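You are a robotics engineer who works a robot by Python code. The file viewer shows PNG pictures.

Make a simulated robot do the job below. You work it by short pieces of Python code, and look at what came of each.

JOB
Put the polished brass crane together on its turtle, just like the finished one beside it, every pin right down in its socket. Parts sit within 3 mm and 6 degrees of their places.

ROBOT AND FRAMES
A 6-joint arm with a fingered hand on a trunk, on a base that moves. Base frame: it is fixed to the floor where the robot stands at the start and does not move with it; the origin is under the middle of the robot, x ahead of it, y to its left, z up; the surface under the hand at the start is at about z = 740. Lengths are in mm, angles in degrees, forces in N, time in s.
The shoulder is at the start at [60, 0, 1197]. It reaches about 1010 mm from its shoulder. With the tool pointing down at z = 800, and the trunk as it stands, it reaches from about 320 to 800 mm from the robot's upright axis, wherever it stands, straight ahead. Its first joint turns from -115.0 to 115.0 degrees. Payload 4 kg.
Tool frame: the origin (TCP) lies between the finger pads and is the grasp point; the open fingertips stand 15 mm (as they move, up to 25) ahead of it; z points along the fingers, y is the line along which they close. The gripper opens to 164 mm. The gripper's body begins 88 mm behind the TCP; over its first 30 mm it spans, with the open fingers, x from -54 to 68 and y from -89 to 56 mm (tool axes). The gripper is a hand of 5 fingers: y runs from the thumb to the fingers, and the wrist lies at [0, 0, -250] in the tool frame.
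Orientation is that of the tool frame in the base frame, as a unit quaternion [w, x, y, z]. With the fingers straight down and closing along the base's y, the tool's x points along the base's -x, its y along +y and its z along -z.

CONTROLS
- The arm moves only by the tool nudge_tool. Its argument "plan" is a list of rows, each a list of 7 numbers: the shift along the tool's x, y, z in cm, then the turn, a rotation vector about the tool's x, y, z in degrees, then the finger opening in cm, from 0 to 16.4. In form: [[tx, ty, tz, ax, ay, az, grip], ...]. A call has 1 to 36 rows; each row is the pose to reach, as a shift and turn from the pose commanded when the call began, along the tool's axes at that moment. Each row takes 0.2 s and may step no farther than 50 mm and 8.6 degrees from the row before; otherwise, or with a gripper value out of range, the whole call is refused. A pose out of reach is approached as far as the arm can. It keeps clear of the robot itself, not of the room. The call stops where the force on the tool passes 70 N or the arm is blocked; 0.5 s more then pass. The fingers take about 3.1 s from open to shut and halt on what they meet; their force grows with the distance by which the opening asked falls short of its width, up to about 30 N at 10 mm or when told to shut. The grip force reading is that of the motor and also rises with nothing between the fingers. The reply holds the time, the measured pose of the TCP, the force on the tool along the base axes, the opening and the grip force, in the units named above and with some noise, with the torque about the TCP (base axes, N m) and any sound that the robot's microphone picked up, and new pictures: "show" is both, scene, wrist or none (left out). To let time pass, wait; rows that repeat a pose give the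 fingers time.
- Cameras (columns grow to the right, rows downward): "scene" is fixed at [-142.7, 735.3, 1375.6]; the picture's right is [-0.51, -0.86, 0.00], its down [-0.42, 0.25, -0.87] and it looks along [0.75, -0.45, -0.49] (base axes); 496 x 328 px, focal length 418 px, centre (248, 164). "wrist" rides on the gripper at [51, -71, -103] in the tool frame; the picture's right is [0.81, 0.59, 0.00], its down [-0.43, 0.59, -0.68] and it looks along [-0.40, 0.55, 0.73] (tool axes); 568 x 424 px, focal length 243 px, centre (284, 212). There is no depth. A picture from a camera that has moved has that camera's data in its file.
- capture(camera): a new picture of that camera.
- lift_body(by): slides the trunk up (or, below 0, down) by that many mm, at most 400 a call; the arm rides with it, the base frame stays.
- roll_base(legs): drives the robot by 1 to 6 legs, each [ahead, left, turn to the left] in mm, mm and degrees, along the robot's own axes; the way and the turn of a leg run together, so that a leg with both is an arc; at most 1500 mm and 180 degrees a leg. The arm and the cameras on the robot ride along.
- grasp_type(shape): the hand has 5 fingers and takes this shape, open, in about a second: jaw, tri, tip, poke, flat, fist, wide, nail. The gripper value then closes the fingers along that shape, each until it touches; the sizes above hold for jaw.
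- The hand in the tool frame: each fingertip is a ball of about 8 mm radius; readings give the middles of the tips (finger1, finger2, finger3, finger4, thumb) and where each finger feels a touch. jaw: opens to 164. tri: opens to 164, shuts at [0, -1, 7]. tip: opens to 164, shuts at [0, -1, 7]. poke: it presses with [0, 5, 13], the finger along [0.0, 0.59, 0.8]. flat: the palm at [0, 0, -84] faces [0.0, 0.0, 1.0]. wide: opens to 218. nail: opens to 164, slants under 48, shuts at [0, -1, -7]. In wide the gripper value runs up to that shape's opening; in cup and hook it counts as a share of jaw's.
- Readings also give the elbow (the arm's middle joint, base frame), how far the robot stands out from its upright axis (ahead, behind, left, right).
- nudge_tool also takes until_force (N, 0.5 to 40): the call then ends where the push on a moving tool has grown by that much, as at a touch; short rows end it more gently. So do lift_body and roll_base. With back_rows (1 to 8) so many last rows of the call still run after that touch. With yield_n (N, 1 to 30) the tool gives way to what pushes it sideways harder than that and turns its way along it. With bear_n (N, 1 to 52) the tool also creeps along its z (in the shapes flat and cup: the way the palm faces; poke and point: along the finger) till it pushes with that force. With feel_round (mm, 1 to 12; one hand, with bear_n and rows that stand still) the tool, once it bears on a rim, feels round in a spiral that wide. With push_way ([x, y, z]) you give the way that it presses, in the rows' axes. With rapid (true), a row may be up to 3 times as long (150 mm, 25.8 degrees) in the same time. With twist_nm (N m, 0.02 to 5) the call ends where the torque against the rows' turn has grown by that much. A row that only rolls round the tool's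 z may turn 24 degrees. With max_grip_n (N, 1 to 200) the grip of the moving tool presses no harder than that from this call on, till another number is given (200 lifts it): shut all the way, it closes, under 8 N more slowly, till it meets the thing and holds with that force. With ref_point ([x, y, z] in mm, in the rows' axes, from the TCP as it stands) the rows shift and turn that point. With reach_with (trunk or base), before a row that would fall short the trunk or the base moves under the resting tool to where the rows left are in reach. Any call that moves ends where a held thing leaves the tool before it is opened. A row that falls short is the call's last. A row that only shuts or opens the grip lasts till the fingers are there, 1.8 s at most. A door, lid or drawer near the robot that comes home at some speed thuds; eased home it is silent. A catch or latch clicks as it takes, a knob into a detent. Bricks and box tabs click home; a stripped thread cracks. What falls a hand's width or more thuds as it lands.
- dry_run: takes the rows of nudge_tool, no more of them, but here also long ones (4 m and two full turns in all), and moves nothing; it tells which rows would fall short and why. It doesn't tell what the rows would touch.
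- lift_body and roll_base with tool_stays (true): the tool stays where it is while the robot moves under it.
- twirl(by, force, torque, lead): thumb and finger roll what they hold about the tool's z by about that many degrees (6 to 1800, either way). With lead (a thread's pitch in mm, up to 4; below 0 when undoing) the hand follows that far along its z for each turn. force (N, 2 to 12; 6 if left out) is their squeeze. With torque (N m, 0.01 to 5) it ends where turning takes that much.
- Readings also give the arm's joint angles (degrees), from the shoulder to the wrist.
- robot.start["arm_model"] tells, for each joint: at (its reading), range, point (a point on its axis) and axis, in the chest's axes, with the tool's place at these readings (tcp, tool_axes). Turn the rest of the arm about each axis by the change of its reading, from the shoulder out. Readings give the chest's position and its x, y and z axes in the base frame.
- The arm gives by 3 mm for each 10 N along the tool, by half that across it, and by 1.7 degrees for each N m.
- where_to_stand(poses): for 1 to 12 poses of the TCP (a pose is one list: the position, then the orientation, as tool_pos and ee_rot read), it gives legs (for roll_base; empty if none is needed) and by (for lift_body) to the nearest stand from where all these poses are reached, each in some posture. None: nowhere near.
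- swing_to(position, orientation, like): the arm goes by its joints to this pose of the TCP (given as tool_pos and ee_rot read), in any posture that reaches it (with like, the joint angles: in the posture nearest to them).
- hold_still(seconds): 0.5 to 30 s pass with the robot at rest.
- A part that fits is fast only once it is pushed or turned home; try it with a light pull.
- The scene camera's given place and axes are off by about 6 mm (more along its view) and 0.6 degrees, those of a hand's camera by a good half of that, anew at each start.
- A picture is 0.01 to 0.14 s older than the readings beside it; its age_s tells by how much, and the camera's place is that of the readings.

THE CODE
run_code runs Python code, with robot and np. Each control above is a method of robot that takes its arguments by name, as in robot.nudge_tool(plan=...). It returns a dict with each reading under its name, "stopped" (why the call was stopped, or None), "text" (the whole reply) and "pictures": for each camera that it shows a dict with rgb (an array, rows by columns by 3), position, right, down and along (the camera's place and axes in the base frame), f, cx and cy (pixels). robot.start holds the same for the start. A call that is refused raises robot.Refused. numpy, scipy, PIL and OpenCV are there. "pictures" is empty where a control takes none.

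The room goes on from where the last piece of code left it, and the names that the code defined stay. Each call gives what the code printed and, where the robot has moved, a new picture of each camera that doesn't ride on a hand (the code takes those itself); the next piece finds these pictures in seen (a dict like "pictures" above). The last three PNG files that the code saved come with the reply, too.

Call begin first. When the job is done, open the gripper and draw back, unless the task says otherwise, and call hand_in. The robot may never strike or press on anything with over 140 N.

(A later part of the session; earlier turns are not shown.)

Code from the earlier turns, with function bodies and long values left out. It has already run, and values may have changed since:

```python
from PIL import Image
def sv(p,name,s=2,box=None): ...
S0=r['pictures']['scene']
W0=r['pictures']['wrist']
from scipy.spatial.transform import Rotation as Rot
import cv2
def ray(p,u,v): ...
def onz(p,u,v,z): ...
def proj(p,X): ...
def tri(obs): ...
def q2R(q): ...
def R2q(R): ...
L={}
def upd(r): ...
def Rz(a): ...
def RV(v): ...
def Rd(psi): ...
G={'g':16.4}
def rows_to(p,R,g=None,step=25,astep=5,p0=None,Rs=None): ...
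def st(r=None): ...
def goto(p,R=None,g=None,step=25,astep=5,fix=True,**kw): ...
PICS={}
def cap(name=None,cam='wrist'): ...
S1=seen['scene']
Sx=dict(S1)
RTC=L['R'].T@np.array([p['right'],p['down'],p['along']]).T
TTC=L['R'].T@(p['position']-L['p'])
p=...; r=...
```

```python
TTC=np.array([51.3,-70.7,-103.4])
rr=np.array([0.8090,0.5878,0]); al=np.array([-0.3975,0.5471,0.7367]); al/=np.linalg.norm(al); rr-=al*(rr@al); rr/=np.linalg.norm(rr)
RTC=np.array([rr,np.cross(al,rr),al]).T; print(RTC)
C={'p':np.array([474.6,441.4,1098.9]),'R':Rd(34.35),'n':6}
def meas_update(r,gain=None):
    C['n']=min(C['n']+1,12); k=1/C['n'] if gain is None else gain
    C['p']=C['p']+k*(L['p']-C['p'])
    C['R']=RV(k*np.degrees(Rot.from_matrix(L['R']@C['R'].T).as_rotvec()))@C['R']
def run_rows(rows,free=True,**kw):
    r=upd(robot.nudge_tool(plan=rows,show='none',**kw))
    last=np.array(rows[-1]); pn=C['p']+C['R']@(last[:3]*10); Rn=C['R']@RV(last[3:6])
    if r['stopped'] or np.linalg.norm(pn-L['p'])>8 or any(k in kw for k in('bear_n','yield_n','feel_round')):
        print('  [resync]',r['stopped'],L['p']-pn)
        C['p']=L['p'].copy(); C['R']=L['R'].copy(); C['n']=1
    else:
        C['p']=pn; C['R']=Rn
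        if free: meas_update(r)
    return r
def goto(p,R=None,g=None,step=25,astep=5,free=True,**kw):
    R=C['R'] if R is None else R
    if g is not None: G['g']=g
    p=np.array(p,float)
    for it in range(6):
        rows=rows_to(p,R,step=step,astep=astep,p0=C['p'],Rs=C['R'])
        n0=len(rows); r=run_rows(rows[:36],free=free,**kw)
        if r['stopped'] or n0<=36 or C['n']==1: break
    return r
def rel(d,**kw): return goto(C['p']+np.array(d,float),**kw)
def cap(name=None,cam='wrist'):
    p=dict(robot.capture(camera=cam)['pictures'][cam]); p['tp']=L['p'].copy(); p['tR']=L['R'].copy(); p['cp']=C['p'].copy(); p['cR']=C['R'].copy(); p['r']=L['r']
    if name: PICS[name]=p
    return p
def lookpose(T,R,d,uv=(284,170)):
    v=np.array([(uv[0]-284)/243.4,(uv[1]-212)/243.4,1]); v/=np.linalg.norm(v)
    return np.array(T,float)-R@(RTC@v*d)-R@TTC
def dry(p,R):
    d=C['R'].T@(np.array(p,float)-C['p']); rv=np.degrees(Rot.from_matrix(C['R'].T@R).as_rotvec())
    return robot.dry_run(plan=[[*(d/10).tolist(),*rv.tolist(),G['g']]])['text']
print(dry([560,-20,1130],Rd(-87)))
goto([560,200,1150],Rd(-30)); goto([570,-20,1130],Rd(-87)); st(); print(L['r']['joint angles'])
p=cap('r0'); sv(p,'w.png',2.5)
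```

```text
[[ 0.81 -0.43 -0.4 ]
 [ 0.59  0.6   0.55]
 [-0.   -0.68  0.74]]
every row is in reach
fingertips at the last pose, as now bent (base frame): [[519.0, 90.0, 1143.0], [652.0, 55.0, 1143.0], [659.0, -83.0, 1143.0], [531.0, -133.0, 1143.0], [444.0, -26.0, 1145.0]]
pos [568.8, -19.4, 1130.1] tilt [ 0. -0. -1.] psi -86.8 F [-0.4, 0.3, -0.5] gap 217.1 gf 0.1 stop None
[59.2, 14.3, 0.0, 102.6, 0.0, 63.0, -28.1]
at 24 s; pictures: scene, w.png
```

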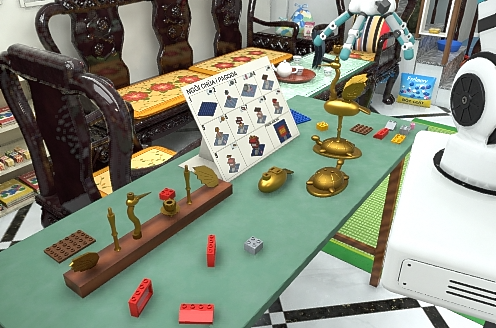

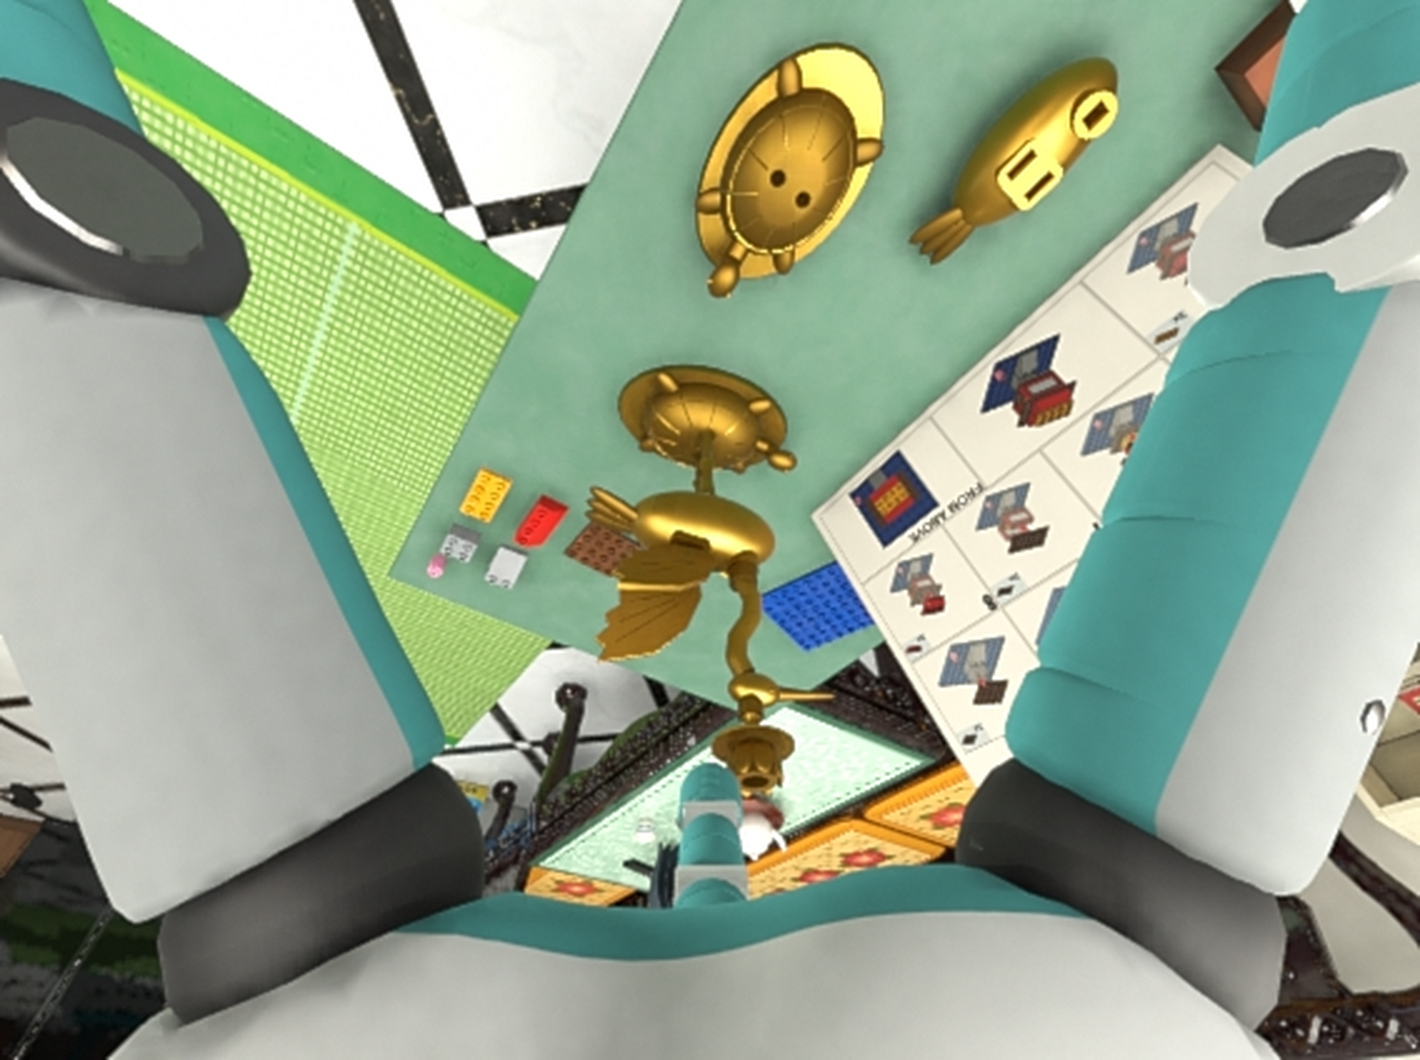

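```python
print('cup',tri([(S0,1015/3,142/3),(PICS['r0'],757/2.5,778/2.5)]))
print('beak',tri([(S0,957/3,197/3),(PICS['r0'],835/2.5,696/2.5)]))
print('tail',tri([(S1,1112/3,338/3),(PICS['r0'],590/2.5,495/2.5)]))
def hand_spheres(p,R,tips=None):
    tips=np.array(L['r']['fingertips'] if tips is None else tips,float)
    S=[]
    bases=np.array([[40,-13,-95],[25,34,-95],[-25,34,-95],[-40,-13,-95],[0,-42,-95]],float)
    for b,t in zip(bases,tips):
        for a in np.linspace(0,1,8):
            q=b+(t-b)*a; u=np.array([b[0],b[1],0])/np.hypot(b[0],b[1])
            S.append([*(q+u*8*np.sin(np.pi*a)),12 if a<1 else 9])
    S+=[[0,0,-115,56],[0,0,-170,42],[0,0,-220,45],[0,0,-270,55],[55,-76,-112,24]]
    S=np.array(S); return (np.array(p)+S[:,:3]@R.T),S[:,3]
def segd(P,a,b):
    a=np.array(a,float);b=np.array(b,float); t=np.clip((P-a)@(b-a)/((b-a)@(b-a)),0,1); return np.linalg.norm(P-a-t[:,None]*(b-a),axis=1)
OBS={'ref':([775,-160,740],[770,-165,990],115),'refhead':([800,-130,960],[800,-130,1075],55),
     'turtle':([620,30,745],[645,-50,765],55),'body':([690,170,760],[735,70,760],35),
     'card_top':([880,305,960],[1030,-80,960],15),'card_l':([783,264,740],[880,305,960],15),'card_m':([830,285,850],[980,-100,850],30),
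     'rack':([725,310,830],[575,710,830],85)}
def clear(p,R,tips=None,skip=()):
    P,r=hand_spheres(p,R,tips); out={k:(segd(P,a,b)-r-q).min() for k,(a,b,q) in OBS.items() if k not in skip}
    out['table']=(P[:,2]-r-740).min(); k=min(out,key=out.get); return k,round(out[k])
def pathclear(p,R,p0=None,Rs=None,**kw):
    p0=C['p'] if p0 is None else p0; Rs=C['R'] if Rs is None else Rs
    rv=Rot.from_matrix(Rs.T@R).as_rotvec()
    return min([clear(p0+(np.array(p)-p0)*a,Rs@Rot.from_rotvec(rv*a).as_matrix(),**kw) for a in np.linspace(0,1,15)],key=lambda x:x[1])
def Rview(head,pitch):
    # camera heading, and tool tilted by pitch so the camera looks more level (pitch>0) or more steeply (pitch<0)
    h=np.radians(head); ax=np.array([np.sin(h),-np.cos(h),0]); return RV(ax*pitch)@Rd(head-54)
for head,pitch,T,d in [(-33,0,[780,-150,970],330),(-33,30,[780,-150,950],370),(10,20,[780,-150,970],360),(-33,0,[775,-160,970],280)]:
    R=Rview(head,pitch); p=lookpose(T,R,d,(284,190)); print(p,clear(p,R),dry(p,R)[:150])
```

```text
cup (array([ 798.82, -136.67, 1074.39]), [array([0. , 0.1]), array([0.2, 0.2])])
beak (array([ 829.25,  -93.27, 1018.7 ]), [array([-0.1, -0.1]), array([-0.2, -0.2])])
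tail (array([ 687.57, -197.17,  892.54]), [array([1.1, 0.1]), array([1.9, 0.3])])
[ 685.25  -88.4  1128.81] ('refhead', 6) every row is in reach
fingertips at the last pose, as now bent (base frame): [[644.0, 22.0, 1142.0], [777.0, -14.0, 1142.0], [784.0, -152.0, 1142.0], 
[ 600.38  -33.29 1046.4 ] ('ref', 48) every row is in reach
fingertips at the last pose, as now bent (base frame): [[565.0, 73.0, 1010.0], [683.0, 47.0, 1076.0], [682.0, -85.0, 1117.0], [5
[ 597.03 -182.21 1096.74] ('ref', 47) every row is in reach
fingertips at the last pose, as now bent (base frame): [[494.0, -130.0, 1077.0], [608.0, -66.0, 1122.0], [703.0, -163.0, 1149.0]
[ 705.71 -114.93 1089.08] ('refhead', -9) every row is in reach
fingertips at the last pose, as now bent (base frame): [[664.0, -4.0, 1102.0], [797.0, -40.0, 1102.0], [805.0, -178.0, 1102.0],
at 24 s; pictures: scene
```

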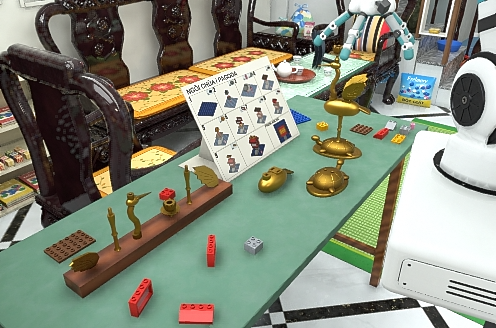

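```python
def show(p,name,box=None,s=3,flip=True):
    im=Image.fromarray(np.asarray(p['rgb']).astype(np.uint8))
    if box: im=im.crop(box)
    im=im.resize((int(im.width*s),int(im.height*s)),Image.BICUBIC)
    if flip: im=im.rotate(180)
    im.save(name)
def safe_goto(p,R,m=25,**kw):
    skip=kw.pop('skip',())
    c=pathclear(p,R,skip=skip)
    if c[1]<m: raise Exception('clearance %s'%(c,))
    t=dry(p,R)
    if not t.startswith('every row'): raise Exception(t)
    return goto(p,R,**kw)
safe_goto([700,-100,1165],Rview(-33,0)); st(); show(cap('r1'),'a.png',(150,20,420,340),4)
safe_goto([600,-33,1130],Rview(-33,10))
safe_goto([600,-33,1046],Rview(-33,30)); st(); show(cap('r2'),'b.png',(150,20,420,340),4)
safe_goto([560,-120,1110],Rview(-10,20))
safe_goto([585,-215,1097],Rview(20,20)); st(); show(cap('r3'),'c.png',(150,20,420,340),4)
```

```text
pos [703.3, -100.2, 1166.2] tilt [-0.  0. -1.] psi -86.8 F [-0.3, 0.4, 0.2] gap 217.1 gf 0.0 stop None
pos [599.8, -30.5, 1047.5] tilt [ 0.42 -0.28 -0.86] psi -83.2 F [0.4, 0.3, 0.5] gap 217.1 gf 0.1 stop None
pos [583.3, -216.5, 1095.8] tilt [ 0.32  0.12 -0.94] psi -32.6 F [0.0, 0.5, 0.0] gap 217.1 gf 0.1 stop None
at 33 s; pictures: scene, a.png, b.png, c.png
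```

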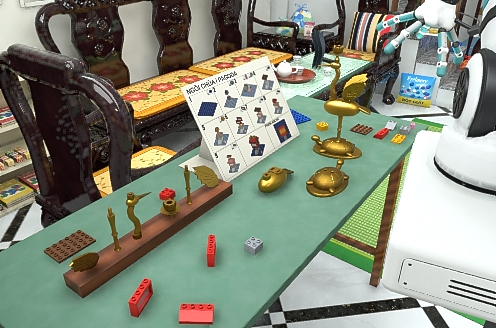

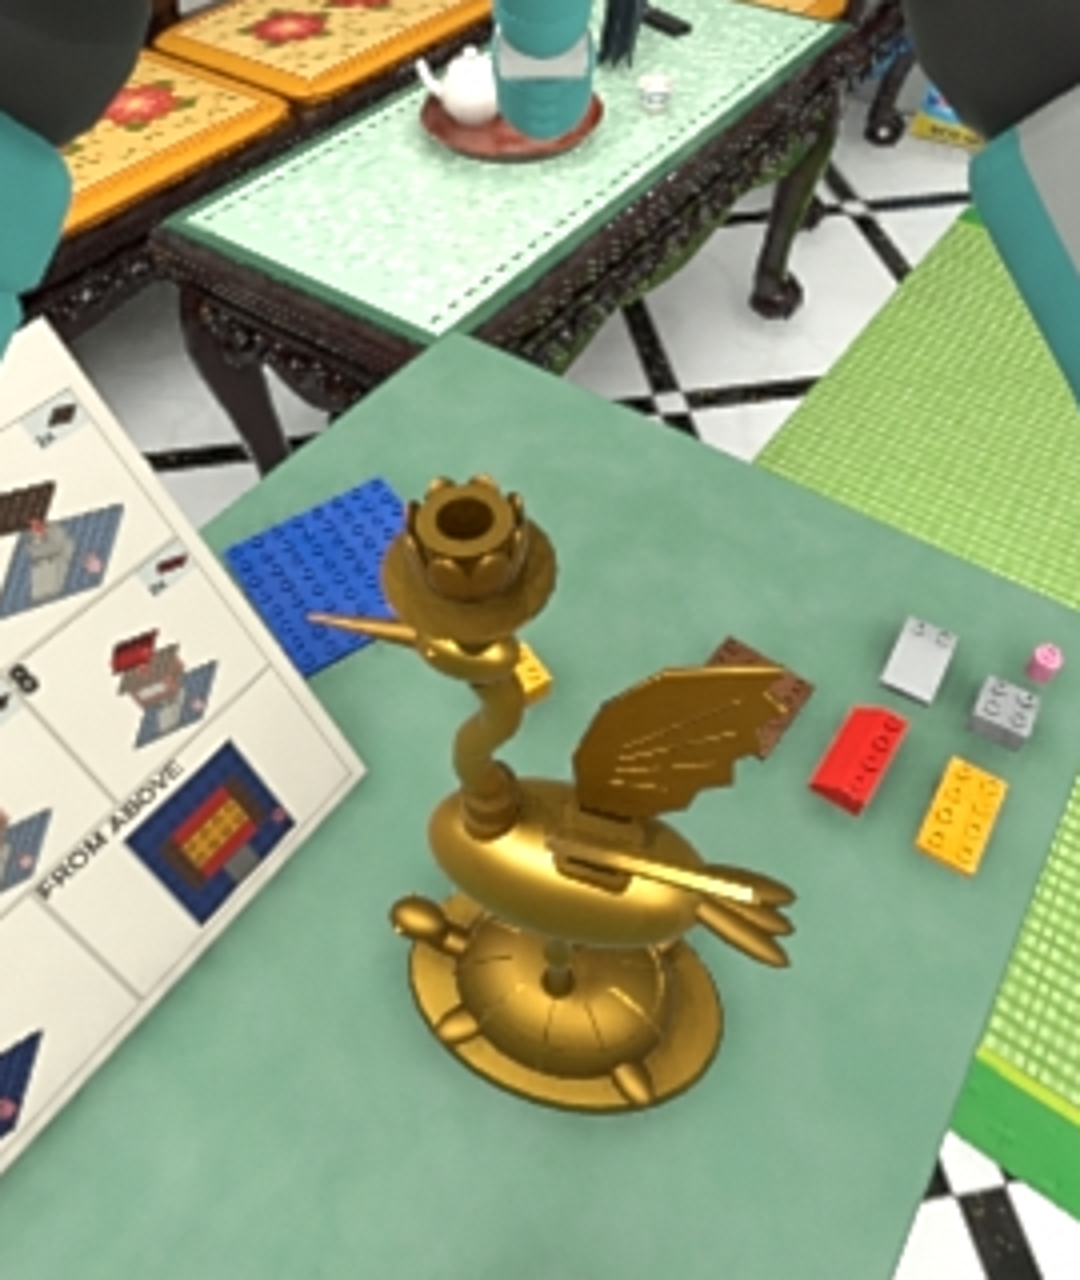

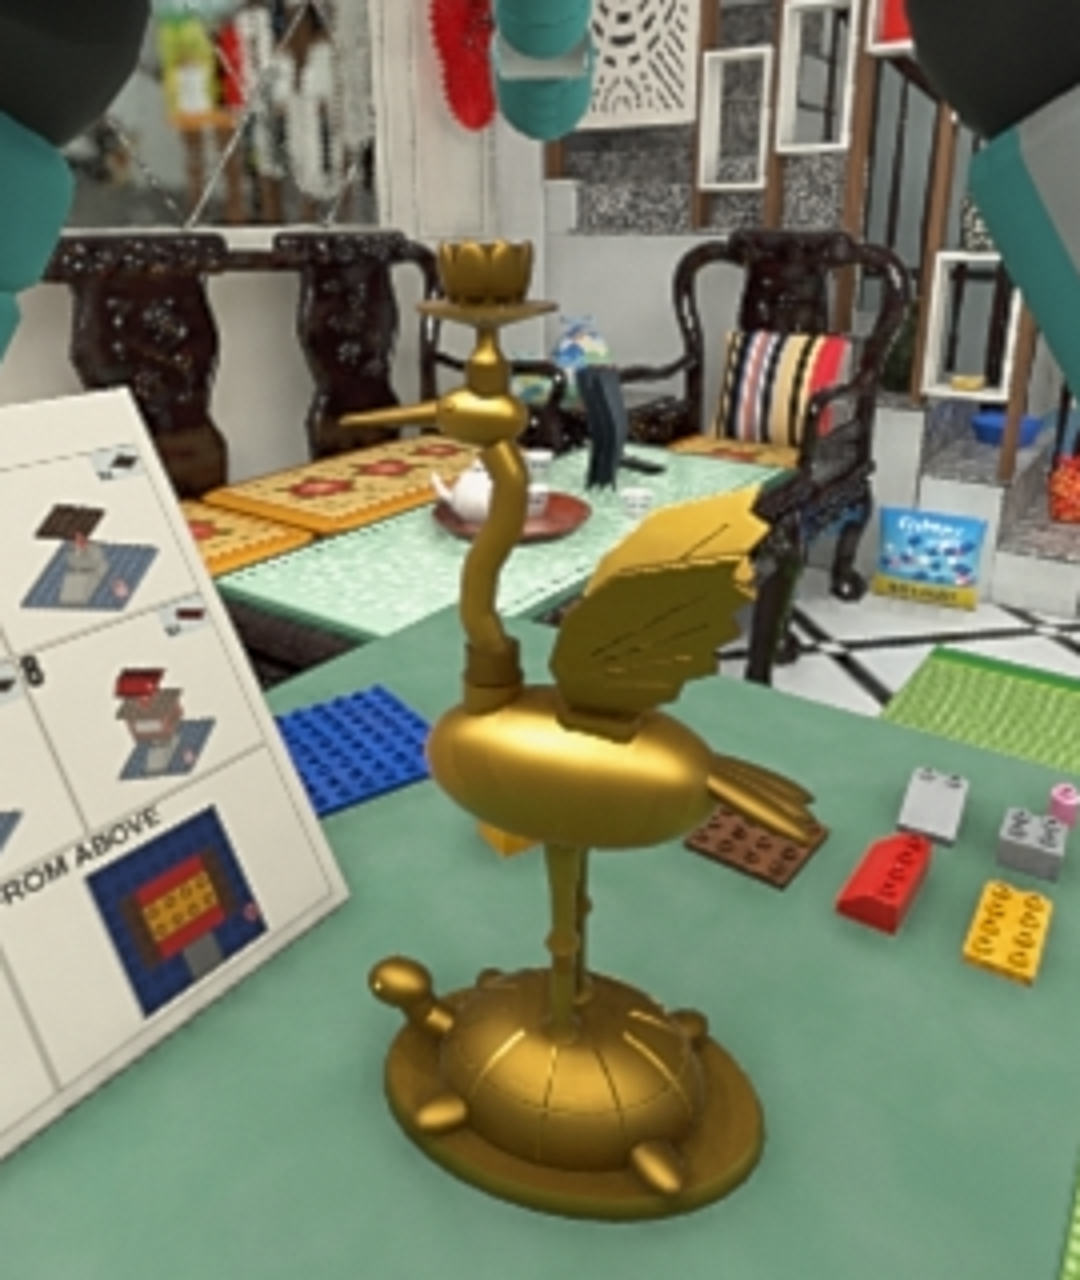

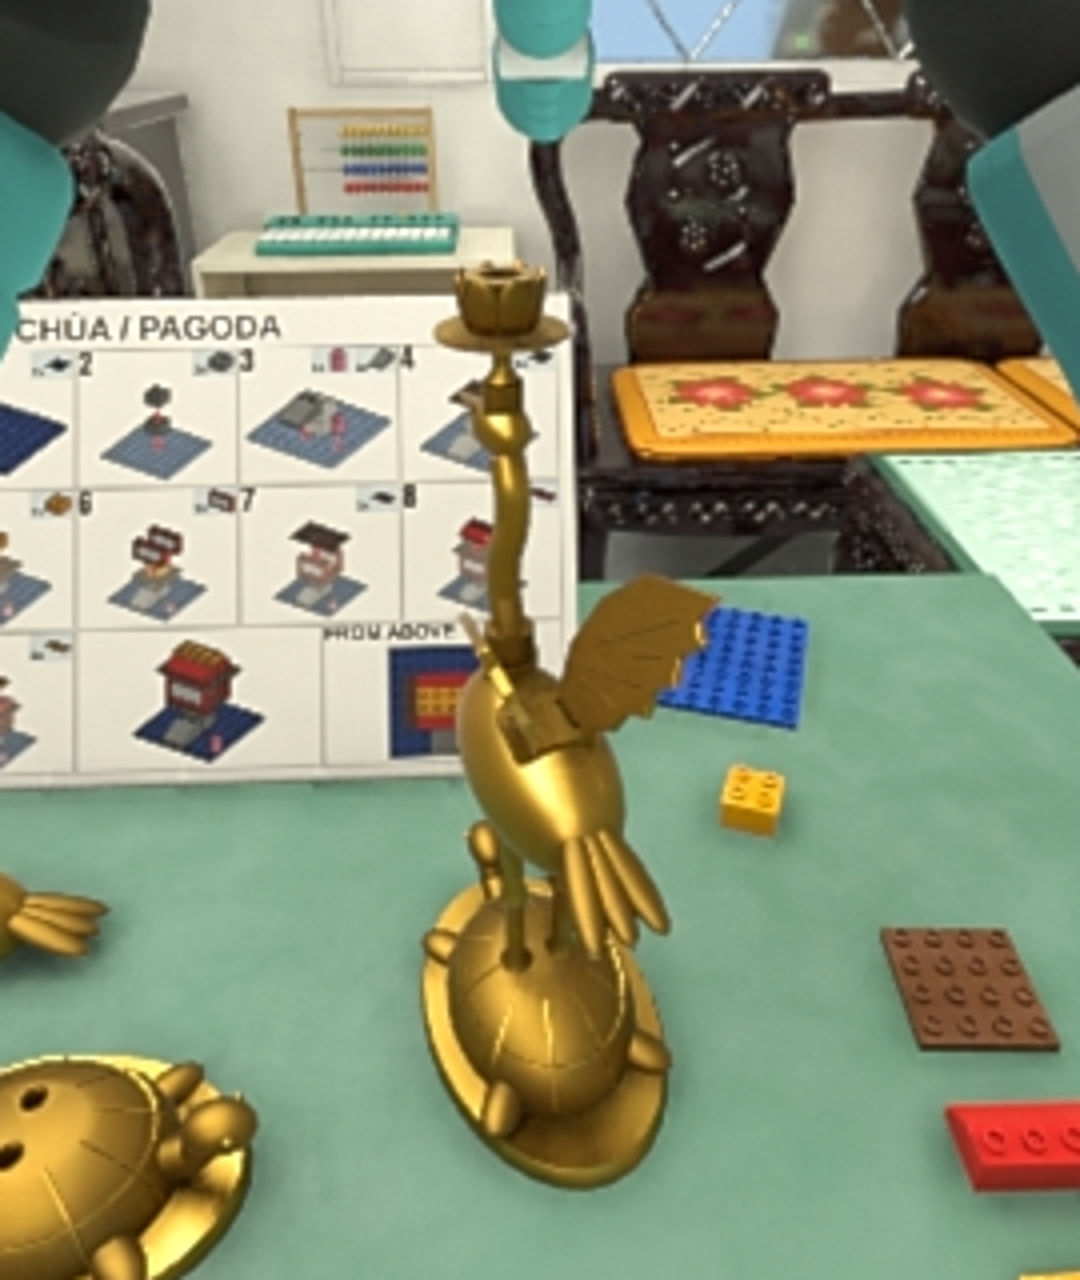

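```python
h1=tri([(W0,160+484/6,60+423/6),(PICS['r0'],778/2.5,178/2.5),(PICS['r3'],420-8/4,340-1157/4)]); h2=tri([(W0,160+446/6,60+496/6),(PICS['r0'],803/2.5,199/2.5),(PICS['r3'],420-33/4,340-1099/4)]); print(h1,h2)
TC=(h1[0]+h2[0])/2
safe_goto([560,-60,1080],Rview(20,0),m=10)
for head,pitch,d,uv in [(20,0,260,(284,150)),(60,0,220,(284,130)),(100,0,260,(284,150)),(130,0,220,(284,130)),(-20,0,220,(284,130)),(-60,0,260,(284,150)),(-100,0,220,(284,130)),(-140,0,260,(284,150)),(-180,0,220,(284,130))]:
    R=Rview(head,pitch); p=lookpose(TC,R,d,uv); print(head,p,clear(p,R),dry(p,R)[:60])
```

```text
(array([607.76,   6.8 , 779.56]), [array([1.8, 0.9]), array([-0.6,  1.3]), array([-0.6, -0.2])]) (array([628.25,  15.03, 779.82]), [array([1.8, 0.6]), array([-0.5,  1.3]), array([-0.5, -0.1])])
20 [584.39  -1.26 905.3 ] ('ref', 10) every row is in reach
fingertips at the last pose, as now be
60 [617.01   9.3  877.37] ('ref', 29) every row is in reach
fingertips at the last pose, as now be
100 [624.16 -24.3  905.3 ] ('ref', -38) every row is in reach
fingertips at the last pose, as now be
130 [619.18   9.43 877.37] ('ref', -2) would fall short: row 1 (row 1: joint 6 at its end (1 is at 
-20 [616.24  11.62 877.37] ('ref', 18) every row is in reach
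fingertips at the last pose, as now be
-60 [600.17  41.91 905.3 ] ('ref', 29) every row is in reach
fingertips at the last pose, as now be
-100 [618.38  12.77 877.37] ('ref', 6) every row is in reach
fingertips at the last pose, as now be
-140 [645.42  33.86 905.3 ] ('ref', -4) every row is in reach
fingertips at the last pose, as now be
-180 [619.9   10.86 877.37] ('ref', -5) would fall short: row 1 (row 1: joint 6 at its end (1 is at
at 35 s; pictures: scene
```

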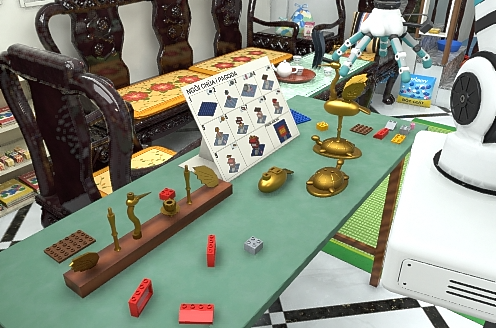

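```python
def f4(n,x,y): return (PICS[n],420-x/4,340-y/4)
REF={}
for k,o in dict(wingL=[f4('r2',750,557),f4('r1',778,899),(PICS['r0'],612/2.5,585/2.5)],wingR=[f4('r2',758,489),f4('r1',790,671),f4('r3',721,598)],
  tailL=[f4('r2',817,840),f4('r1',791,966),f4('r3',594,956)],tailR=[f4('r2',817,800),f4('r1',795,897),f4('r3',668,932)],
  beak=[f4('r2',338,422),f4('r1',307,618),(PICS['r0'],835/2.5,696/2.5)],cuptop=[f4('r1',464,517),f4('r3',501,272),(PICS['r0'],757/2.5,778/2.5)],
  footL=[f4('r2',563,1035),f4('r1',559,985),f4('r3',518,960)],footR=[f4('r2',580,993),f4('r3',560,946)],thead=[f4('r2',398,982),f4('r1',413,916),f4('r3',483,843)],
  head=[f4('r2',483,418),f4('r3',502,428),f4('r1',468,655)]).items():
    REF[k],e=tri(o); print(k,REF[k],e)
```

```text
wingL [ 683.38 -162.29  999.15] [array([-3.1,  0.7]), array([4. , 0.6]), array([-0.4, -0.4])]
wingR [ 738.31 -219.77  997.74] [array([-2.1,  0.4]), array([2. , 1.5]), array([ 1.2, -1.1])]
tailL [ 681.69 -197.88  889.  ] [array([-0.7,  0.3]), array([0.7, 0.9]), array([ 0.8, -0.8])]
tailR [ 700.23 -218.18  887.13] [array([-0.3,  0.3]), array([0.3, 1. ]), array([ 0.9, -0.9])]
beak [ 823.24  -90.19 1022.5 ] [array([-1.2,  0.1]), array([0.9, 0.2]), array([ 0.3, -0.4])]
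cuptop [ 783.14 -129.14 1083.76] [array([0.3, 0.3]), array([ 0.5, -1.2]), array([-0.3,  1.2])]
footL [ 751.46 -141.36  777.38] [array([-1. ,  0.3]), array([0.7, 1.5]), array([ 1.3, -1. ])]
footR [ 767.36 -158.59  777.01] [array([0.2, 0.4]), array([ 0. , -0.4])]
thead [817.2  -98.03 773.62] [array([-0.4, -0.2]), array([0.2, 0.4]), array([ 0.3, -0. ])]
head [ 783.09 -126.87 1026.23] [array([-0.7, -0.2]), array([ 1.3, -0.8]), array([0.1, 2. ])]
at 35 s; pictures: none, as the robot has not moved
```

```python
del OBS['ref']; 
OBS.update(refbody=([795,-115,905],[700,-205,900],35),refwL=([745,-155,935],[683,-162,999],30),refwR=([760,-170,935],[738,-220,998],30),refwL2=([735,-130,980],[683,-162,999],15),
  refhead=([783,-128,930],[783,-128,1075],28),refbeak=([783,-128,1025],[824,-90,1022],8),refturtle=([800,-112,740],[725,-185,740],58),reflegs=([759,-150,770],[759,-150,900],20))
views=[(20,0,290,(284,150)),(60,0,230,(284,130)),(100,0,290,(284,120)),(60,15,280,(250,190)),(-20,0,230,(284,130)),(-60,0,280,(284,150)),(-60,-20,260,(320,200)),(-100,0,230,(284,130)),(-140,0,290,(284,130)),(-165,0,240,(284,120)),(-100,20,290,(260,160)),(-20,-20,260,(284,200))]
for i,(head,pitch,d,uv) in enumerate(views):
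    R=Rview(head,pitch); p=lookpose(TC,R,d,uv)
    try:
        safe_goto(p,R,m=25); robot.hold_still(seconds=0.5); cap('t%d'%i); print(i,p,L['p']-C['p'])
    except Exception as e: print(i,p,str(e)[:100])
def montage(names,X,name,half=40,s=4,cols=4,pts=None):
    ims=[]
    for n in names:
        p=PICS[n]; u,v=proj(p,X); u=int(round(u));v=int(round(v))
        im=Image.fromarray(p['rgb'].astype(np.uint8)).crop((u-half,v-half,u+half,v+half)).resize((2*half*s,2*half*s),Image.BICUBIC)
        a=np.array(im); cv2.putText(a,'%s %d,%d'%(n,u-half,v-half),(3,14),0,0.5,(255,255,255),1)
        if pts is not None:
            for q in pts:
                w=proj(p,q); cv2.circle(a,(int((w[0]-u+half)*s),int((w[1]-v+half)*s)),2,(255,0,255),-1)
        ims.append(a)
    while len(ims)%cols: ims.append(np.zeros_like(ims[0]))
    Image.fromarray(np.vstack([np.hstack(ims[i:i+cols]) for i in range(0,len(ims),cols)])).save(name)
TN=[n for n in PICS if n.startswith('t')]
montage(TN,TC,'a.png',pts=[h1[0],h2[0]])
```

```text
0 [571.04  -6.12 931.72] clearance ('refwL', 21)
1 [614.98   5.79 886.51] clearance ('refwL', 21)
2 [621.52  -9.34 945.46] clearance ('refwL', 6)
3 [530.27 -63.77 871.68] clearance ('refwL', 12)
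4 [612.43  13.   886.51] clearance ('refwL', 24)
5 [595.44  50.11 922.91] [-1.23 -0.92  0.35]
6 [565.09  26.68 894.76] [ 0.65 -2.18 -0.24]
7 [619.09  16.77 886.51] [-0.45 -0.15  2.46]
8 [641.24  30.34 941.35] [0.42 0.14 1.05]
9 [619.9   11.37 899.05] [ 0.27 -0.89 -1.7 ]
10 [663.75 109.74 896.04] [0.78 0.06 1.7 ]
11 [579.45  25.01 897.39] [-0.05 -0.1   0.65]
at 58 s; pictures: scene, a.png
```

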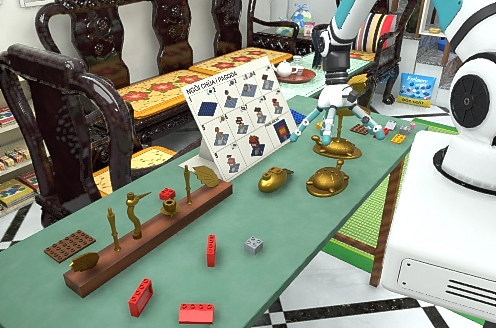

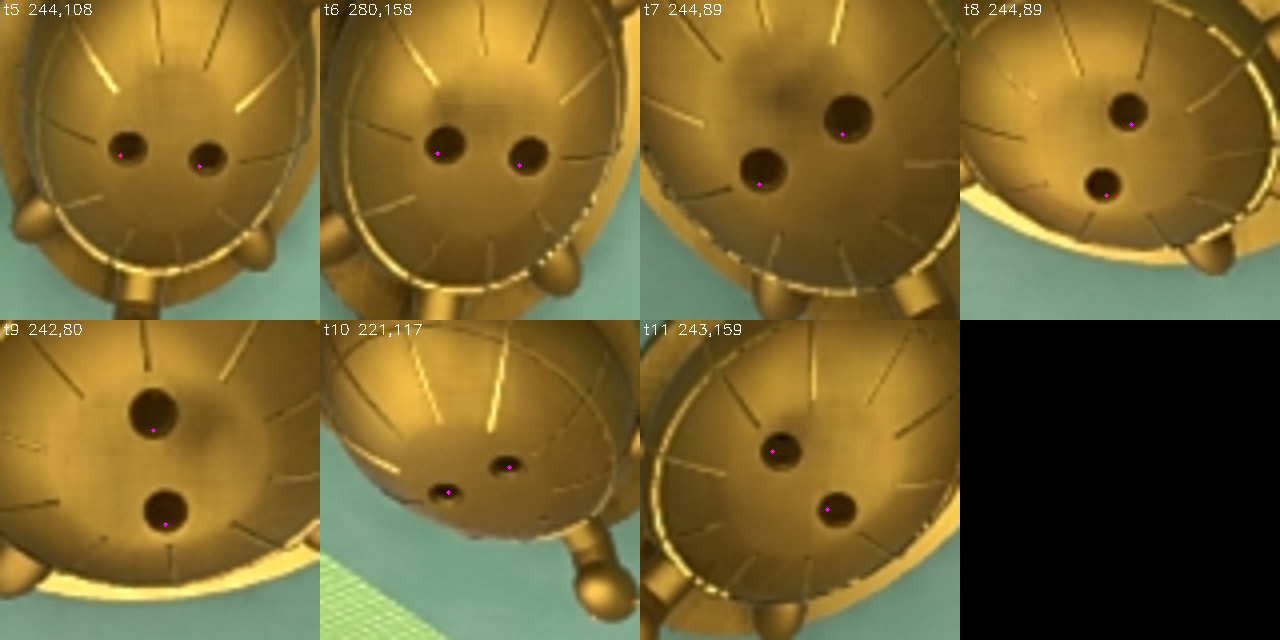

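```python
for i in [4,0,1,2,3]:
    head,pitch,d,uv=views[i]
    R=Rview(head,pitch); p=lookpose(TC,R,d,uv)
    try:
        safe_goto(p,R,m=22); robot.hold_still(seconds=0.5); cap('t%d'%i); print(i,p,L['p']-C['p'])
    except Exception as e: print(i,p,str(e)[:100])
TN=[n for n in PICS if n.startswith('t')]
montage(TN,TC,'a.png',pts=[h1[0],h2[0]])
BC=tri([(W0,160+585/6,60+925/6),(PICS['a0'],431/2,222/2),(PICS['r0'],1030/2.5,177/2.5)]);print(BC); BC=BC[0]
BN=tri([(W0,160+697/6,60+990/6),(PICS['a0'],476/2,252/2),(PICS['r0'],1096/2.5,115/2.5)]);print(BN); BN=BN[0]
```

```text
4 [612.43  13.   886.51] [ 1.53  1.01 -0.93]
0 [571.04  -6.12 931.72] [0.7  0.93 1.54]
1 [614.98   5.79 886.51] [ 2.77 -0.54  0.26]
2 [621.52  -9.34 945.46] [-0.2   0.22 -0.06]
3 [530.27 -63.77 871.68] [ 0.58 -1.5   0.56]
(array([693.22, 143.69, 786.89]), [array([0.2, 0.5]), array([1.1, 1.2]), array([-2.2,  1.1])])
(array([678.6 , 183.86, 791.94]), [array([0.4, 0.4]), array([1. , 1.2]), array([-2.6,  1.6])])
at 70 s; pictures: scene, a.png
```

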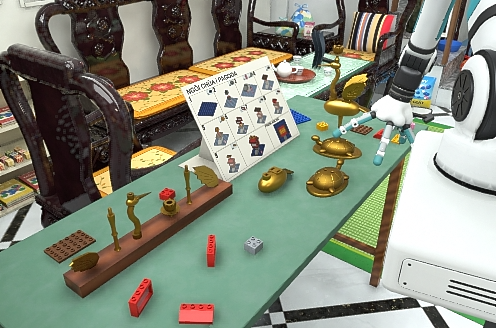

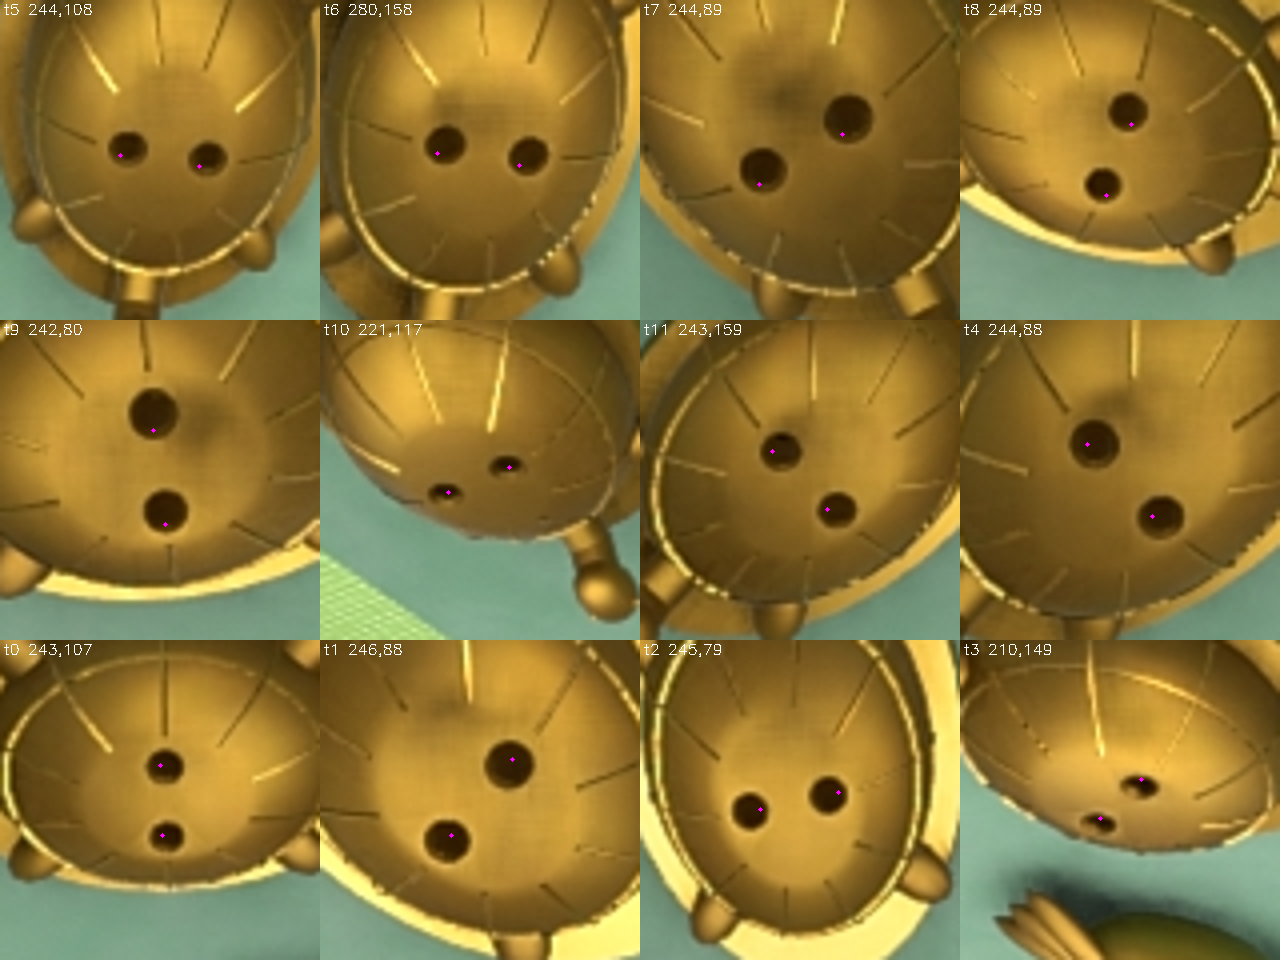

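```python
from scipy import ndimage as ndi
from scipy.optimize import least_squares
def darkblob(p,uv,rad=9):
    u,v=int(uv[0]),int(uv[1]); h=rad+5
    a=p['rgb'][v-h:v+h+1,u-h:u+h+1].astype(float); g=a[...,0]+a[...,1]
    g=cv2.resize(g,None,fx=4,fy=4,interpolation=cv2.INTER_CUBIC)
    yy,xx=np.mgrid[:g.shape[0],:g.shape[1]]; c=g.shape[0]/2
    near=np.hypot(xx-c,yy-c)<rad*4*0.7
    gs=ndi.gaussian_filter(g,3); i=np.unravel_index(np.argmin(np.where(near,gs,1e9)),g.shape)
    th=(gs[i]+np.median(g))/2
    lab,n=ndi.label(g<th); m=ndi.binary_fill_holes(lab==lab[i])
    return np.array([u-h+(xx[m].mean()+.5)/4,v-h+(yy[m].mean()+.5)/4]),2*np.sqrt(m.sum()/np.pi)/4
OB=[]
for n in TN:
    p=PICS[n]
    for j,h in enumerate([h1[0],h2[0]]):
        uv,dm=darkblob(p,proj(p,h)); OB.append((n,j,uv))
        if j==0: print(n,uv,dm*np.linalg.norm(h-p['position'])/243.4)
def toolpose(p,mode):
    Rc=np.array([p['right'],p['down'],p['along']]).T; Rt=Rc@RTC.T; Rt=Rot.from_matrix(Rt).as_matrix(); pc=np.array(p['position'])-Rt@TTC
    if mode=='cam': return pc,Rt
    if mode=='cmd': return p['cp'],p['cR']
    if mode=='tool': return p['tp'],p['tR']
    Rm=Rot.from_matrix(np.array([Rt,p['cR'],p['cR'],p['tR']])).mean().as_matrix()
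    return (pc+p['tp']+2*p['cp'])/4,Rm
def camfrom(pt,Rt,x,f=243.4):
    Rc=Rt@RTC@RV(x[3:6]); return dict(position=pt+Rt@(TTC+x[:3]),right=Rc[:,0],down=Rc[:,1],along=Rc[:,2],f=f,cx=284,cy=212)
for mode in ['cam','tool','cmd','mix']:
    def res(x):
        out=[]
        for n,j,uv in OB:
            out+=list(proj(camfrom(*toolpose(PICS[n],mode),x),x[6+3*j:9+3*j])-uv)
        return np.r_[out,x[:3]/3*0.5,x[3:6]/0.35*0.5]
    s=least_squares(res,np.r_[np.zeros(6),h1[0],h2[0]]); print(mode,s.x,np.sqrt(np.mean(s.fun[:-6]**2)))
    if mode=='cmd': print(s.fun[:-6].reshape(-1,4))
```

```text
t5 [276.02 144.89] 9.445090173253423
t6 [311.42 194.15] 10.056500516278007
t7 [274.68 131.36] 10.24260250799101
t8 [279.81 135.21] 9.919999221989789
t9 [283.43 127.76] 10.415567886948677
t10 [252.16 159.99] 6.906473317227939
t11 [278.33 191.62] 9.943667844489864
t4 [277.69 118.81] 11.029026207225703
t0 [284.32 138.63] 10.132052970189498
t1 [293.43 119.23] 11.119266977928206
t2 [292.12 117.82] 10.591512891350787
t3 [255.41 185.49] 7.000671335667027
cam [ -2.7    0.7   -0.96   0.     0.36   0.3  609.14   8.55 782.76 629.67  16.69 782.8 ] 0.5786813065129722
tool [ -1.72   1.    -1.24  -0.09   0.35  -0.34 609.04   8.4  781.59 629.52  16.76 781.65] 0.6260174671421986
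cmd [ -2.72  -0.13   0.07  -0.29   0.48   0.21 608.49   8.73 780.43 629.04  16.98 780.51] 0.5632654525123966
[[-0.62  0.52 -0.65  0.65]
 [ 0.09  0.95  0.11  0.88]
 [-0.45  0.04 -0.38 -0.15]
 [-0.02 -0.2  -0.04 -0.26]
 [ 0.14 -0.02  0.04  0.03]
 [-0.13  0.21  0.2   0.29]
 [ 0.7  -0.99  0.68 -1.21]
 [ 0.27 -0.63  0.26 -0.76]
 [ 0.4   1.15  0.35  1.19]
 [-0.74  0.68 -0.65  0.51]
 [ 0.33 -0.7   0.37 -0.65]
 [ 0.12 -0.79 -0.12 -0.56]]
mix [ -2.42   0.41  -0.4   -0.18   0.41   0.09 608.79   8.61 781.37 629.31  16.85 781.43] 0.370540371025947
at 70 s; pictures: none, as the robot has not moved
```

```python
HE=s.x[:6].copy(); H1=s.x[6:9].copy(); H2=s.x[9:12].copy()
def fixcam(p):
    if 'raw' not in p: p['raw']={k:p[k] for k in('position','right','down','along')}
    q=dict(p); q.update(p['raw']); pt,Rt=toolpose(q,'mix'); p.update(camfrom(pt,Rt,HE)); p['pt']=pt; p['Rt']=Rt; return p
for n in PICS:
    if 'cp' in PICS[n]: fixcam(PICS[n])
_cap=cap
def cap(name=None,cam='wrist',wait=True):
    if wait: upd(robot.hold_still(seconds=0.5))
    p=_cap(name,cam)
    return fixcam(p) if cam=='wrist' else p
safe_goto([560,60,950],Rview(40,0),m=20)
BM=np.array([690,150,790.])
for i,(head,pitch,d,uv) in enumerate([(22,0,215,(284,140)),(22,25,240,(284,190)),(70,10,230,(284,150)),(110,0,220,(284,130)),(-25,0,220,(284,130)),(-60,10,240,(284,150))]):
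    R=Rview(head,pitch); p=lookpose(BM,R,d,uv)
    try:
        safe_goto(p,R,m=22); cap('b%d'%i); print(i,p,L['p']-C['p'])
    except Exception as e: print(i,p,str(e)[:100])
BNs=[n for n in PICS if n.startswith('b')]
montage(BNs,BM-[0,10,10],'a.png',half=90,s=3,cols=3)
```

```text
0 [683.36 147.38 879.72] clearance ('rack', -3)
1 [606.72 116.41 844.45] [0.85 1.47 1.52]
2 [676.8  113.89 883.94] [-0.38 -0.27 -0.03]
3 [690.6  148.2  887.69] clearance ('rack', 14)
4 [688.31 150.85 887.69] clearance ('rack', -1)
5 [667.73 188.68 891.79] clearance ('rack', -24)
at 77 s; pictures: scene, a.png
```

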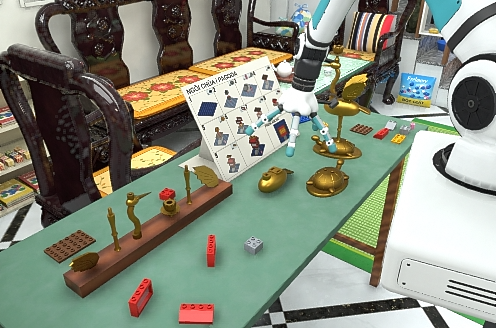

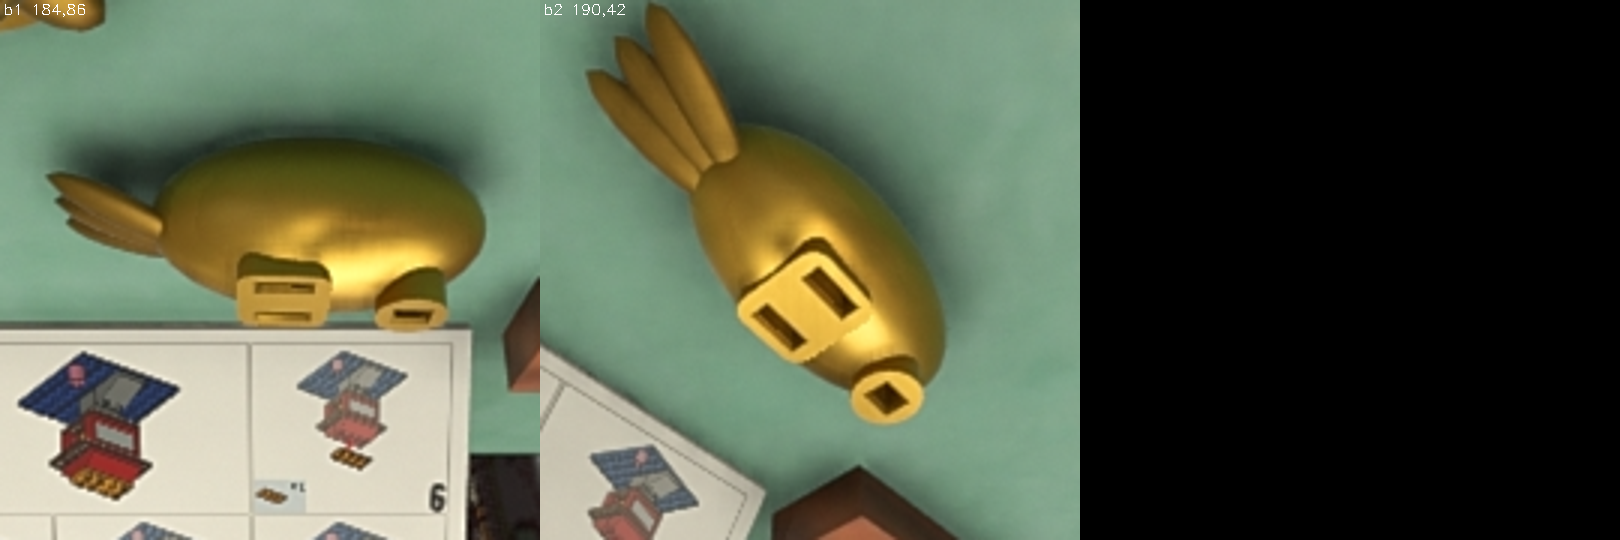

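```python
U=np.array([np.cos(np.radians(22)),np.sin(np.radians(22)),0]); V=np.array([-U[1],U[0],0]); Z=np.array([0,0,1.])
def uvz(u,v,z): return U*u+V*v+Z*z
def touv(X): return np.array([X@U,X@V,X[2]])
rel([-60,-20,70])
i=0
for v,head,pitch,d in [(20,22,25,290),(130,22,25,290),(250,22,25,290),(370,22,25,290),(400,50,0,260),(290,-10,0,280),(170,22,0,260),(40,50,0,260)]:
    R=Rview(head,pitch); T=uvz(795,v,825); p=lookpose(T,R,d,(284,190) if pitch else (284,150))
    try:
        safe_goto(p,R,m=15); cap('k%d'%i); print(i,p,L['p']-C['p'])
    except Exception as e: print(i,p,str(e)[:100])
    i+=1
def sheet(names,name,box=(130,40,440,320),s=2.5,cols=2):
    ims=[]
    for n in names:
        im=Image.fromarray(PICS[n]['rgb'].astype(np.uint8)).crop(box); im=im.resize((int(im.width*s),int(im.height*s)),Image.BICUBIC).rotate(180)
        a=np.array(im); cv2.putText(a,n,(3,14),0,0.5,(255,255,255),1); ims.append(a)
    while len(ims)%cols: ims.append(np.zeros_like(ims[0]))
    Image.fromarray(np.vstack([np.hstack(ims[i:i+cols]) for i in range(0,len(ims),cols)])).save(name)
KN=[n for n in PICS if n.startswith('k')]
sheet(KN[:4],'a.png'); 
if KN[4:]: sheet(KN[4:],'b.png')
```

```text
0 [605.26 266.17 902.62] [ 0.52  0.58 -0.29]
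1 [564.06 368.16 902.62] would fall short: row 1 (row 1: joint 6 at its end (1 is at the shoulder); short by 24.0 mm and 1.0 
2 [519.1  479.42 902.62] would fall short: row 1 (row 1: joint 6 at its end (1 is at the shoulder); short by 137.0 mm and 1.0
3 [474.15 590.69 902.62] would fall short: row 1 (row 1: joint 6 at its end (1 is at the shoulder); short by 263.0 mm and 1.0
4 [564.25 641.33 950.61] [-0.4   0.33 -0.82]
5 [583.95 574.6  968.23] [-0.51  0.93  0.34]
6 [640.26 442.09 950.61] [-1.06 -2.83  0.55]
7 [699.1  307.55 950.61] [-0.7  -1.09  0.92]
at 95 s; pictures: scene, a.png, b.png
```

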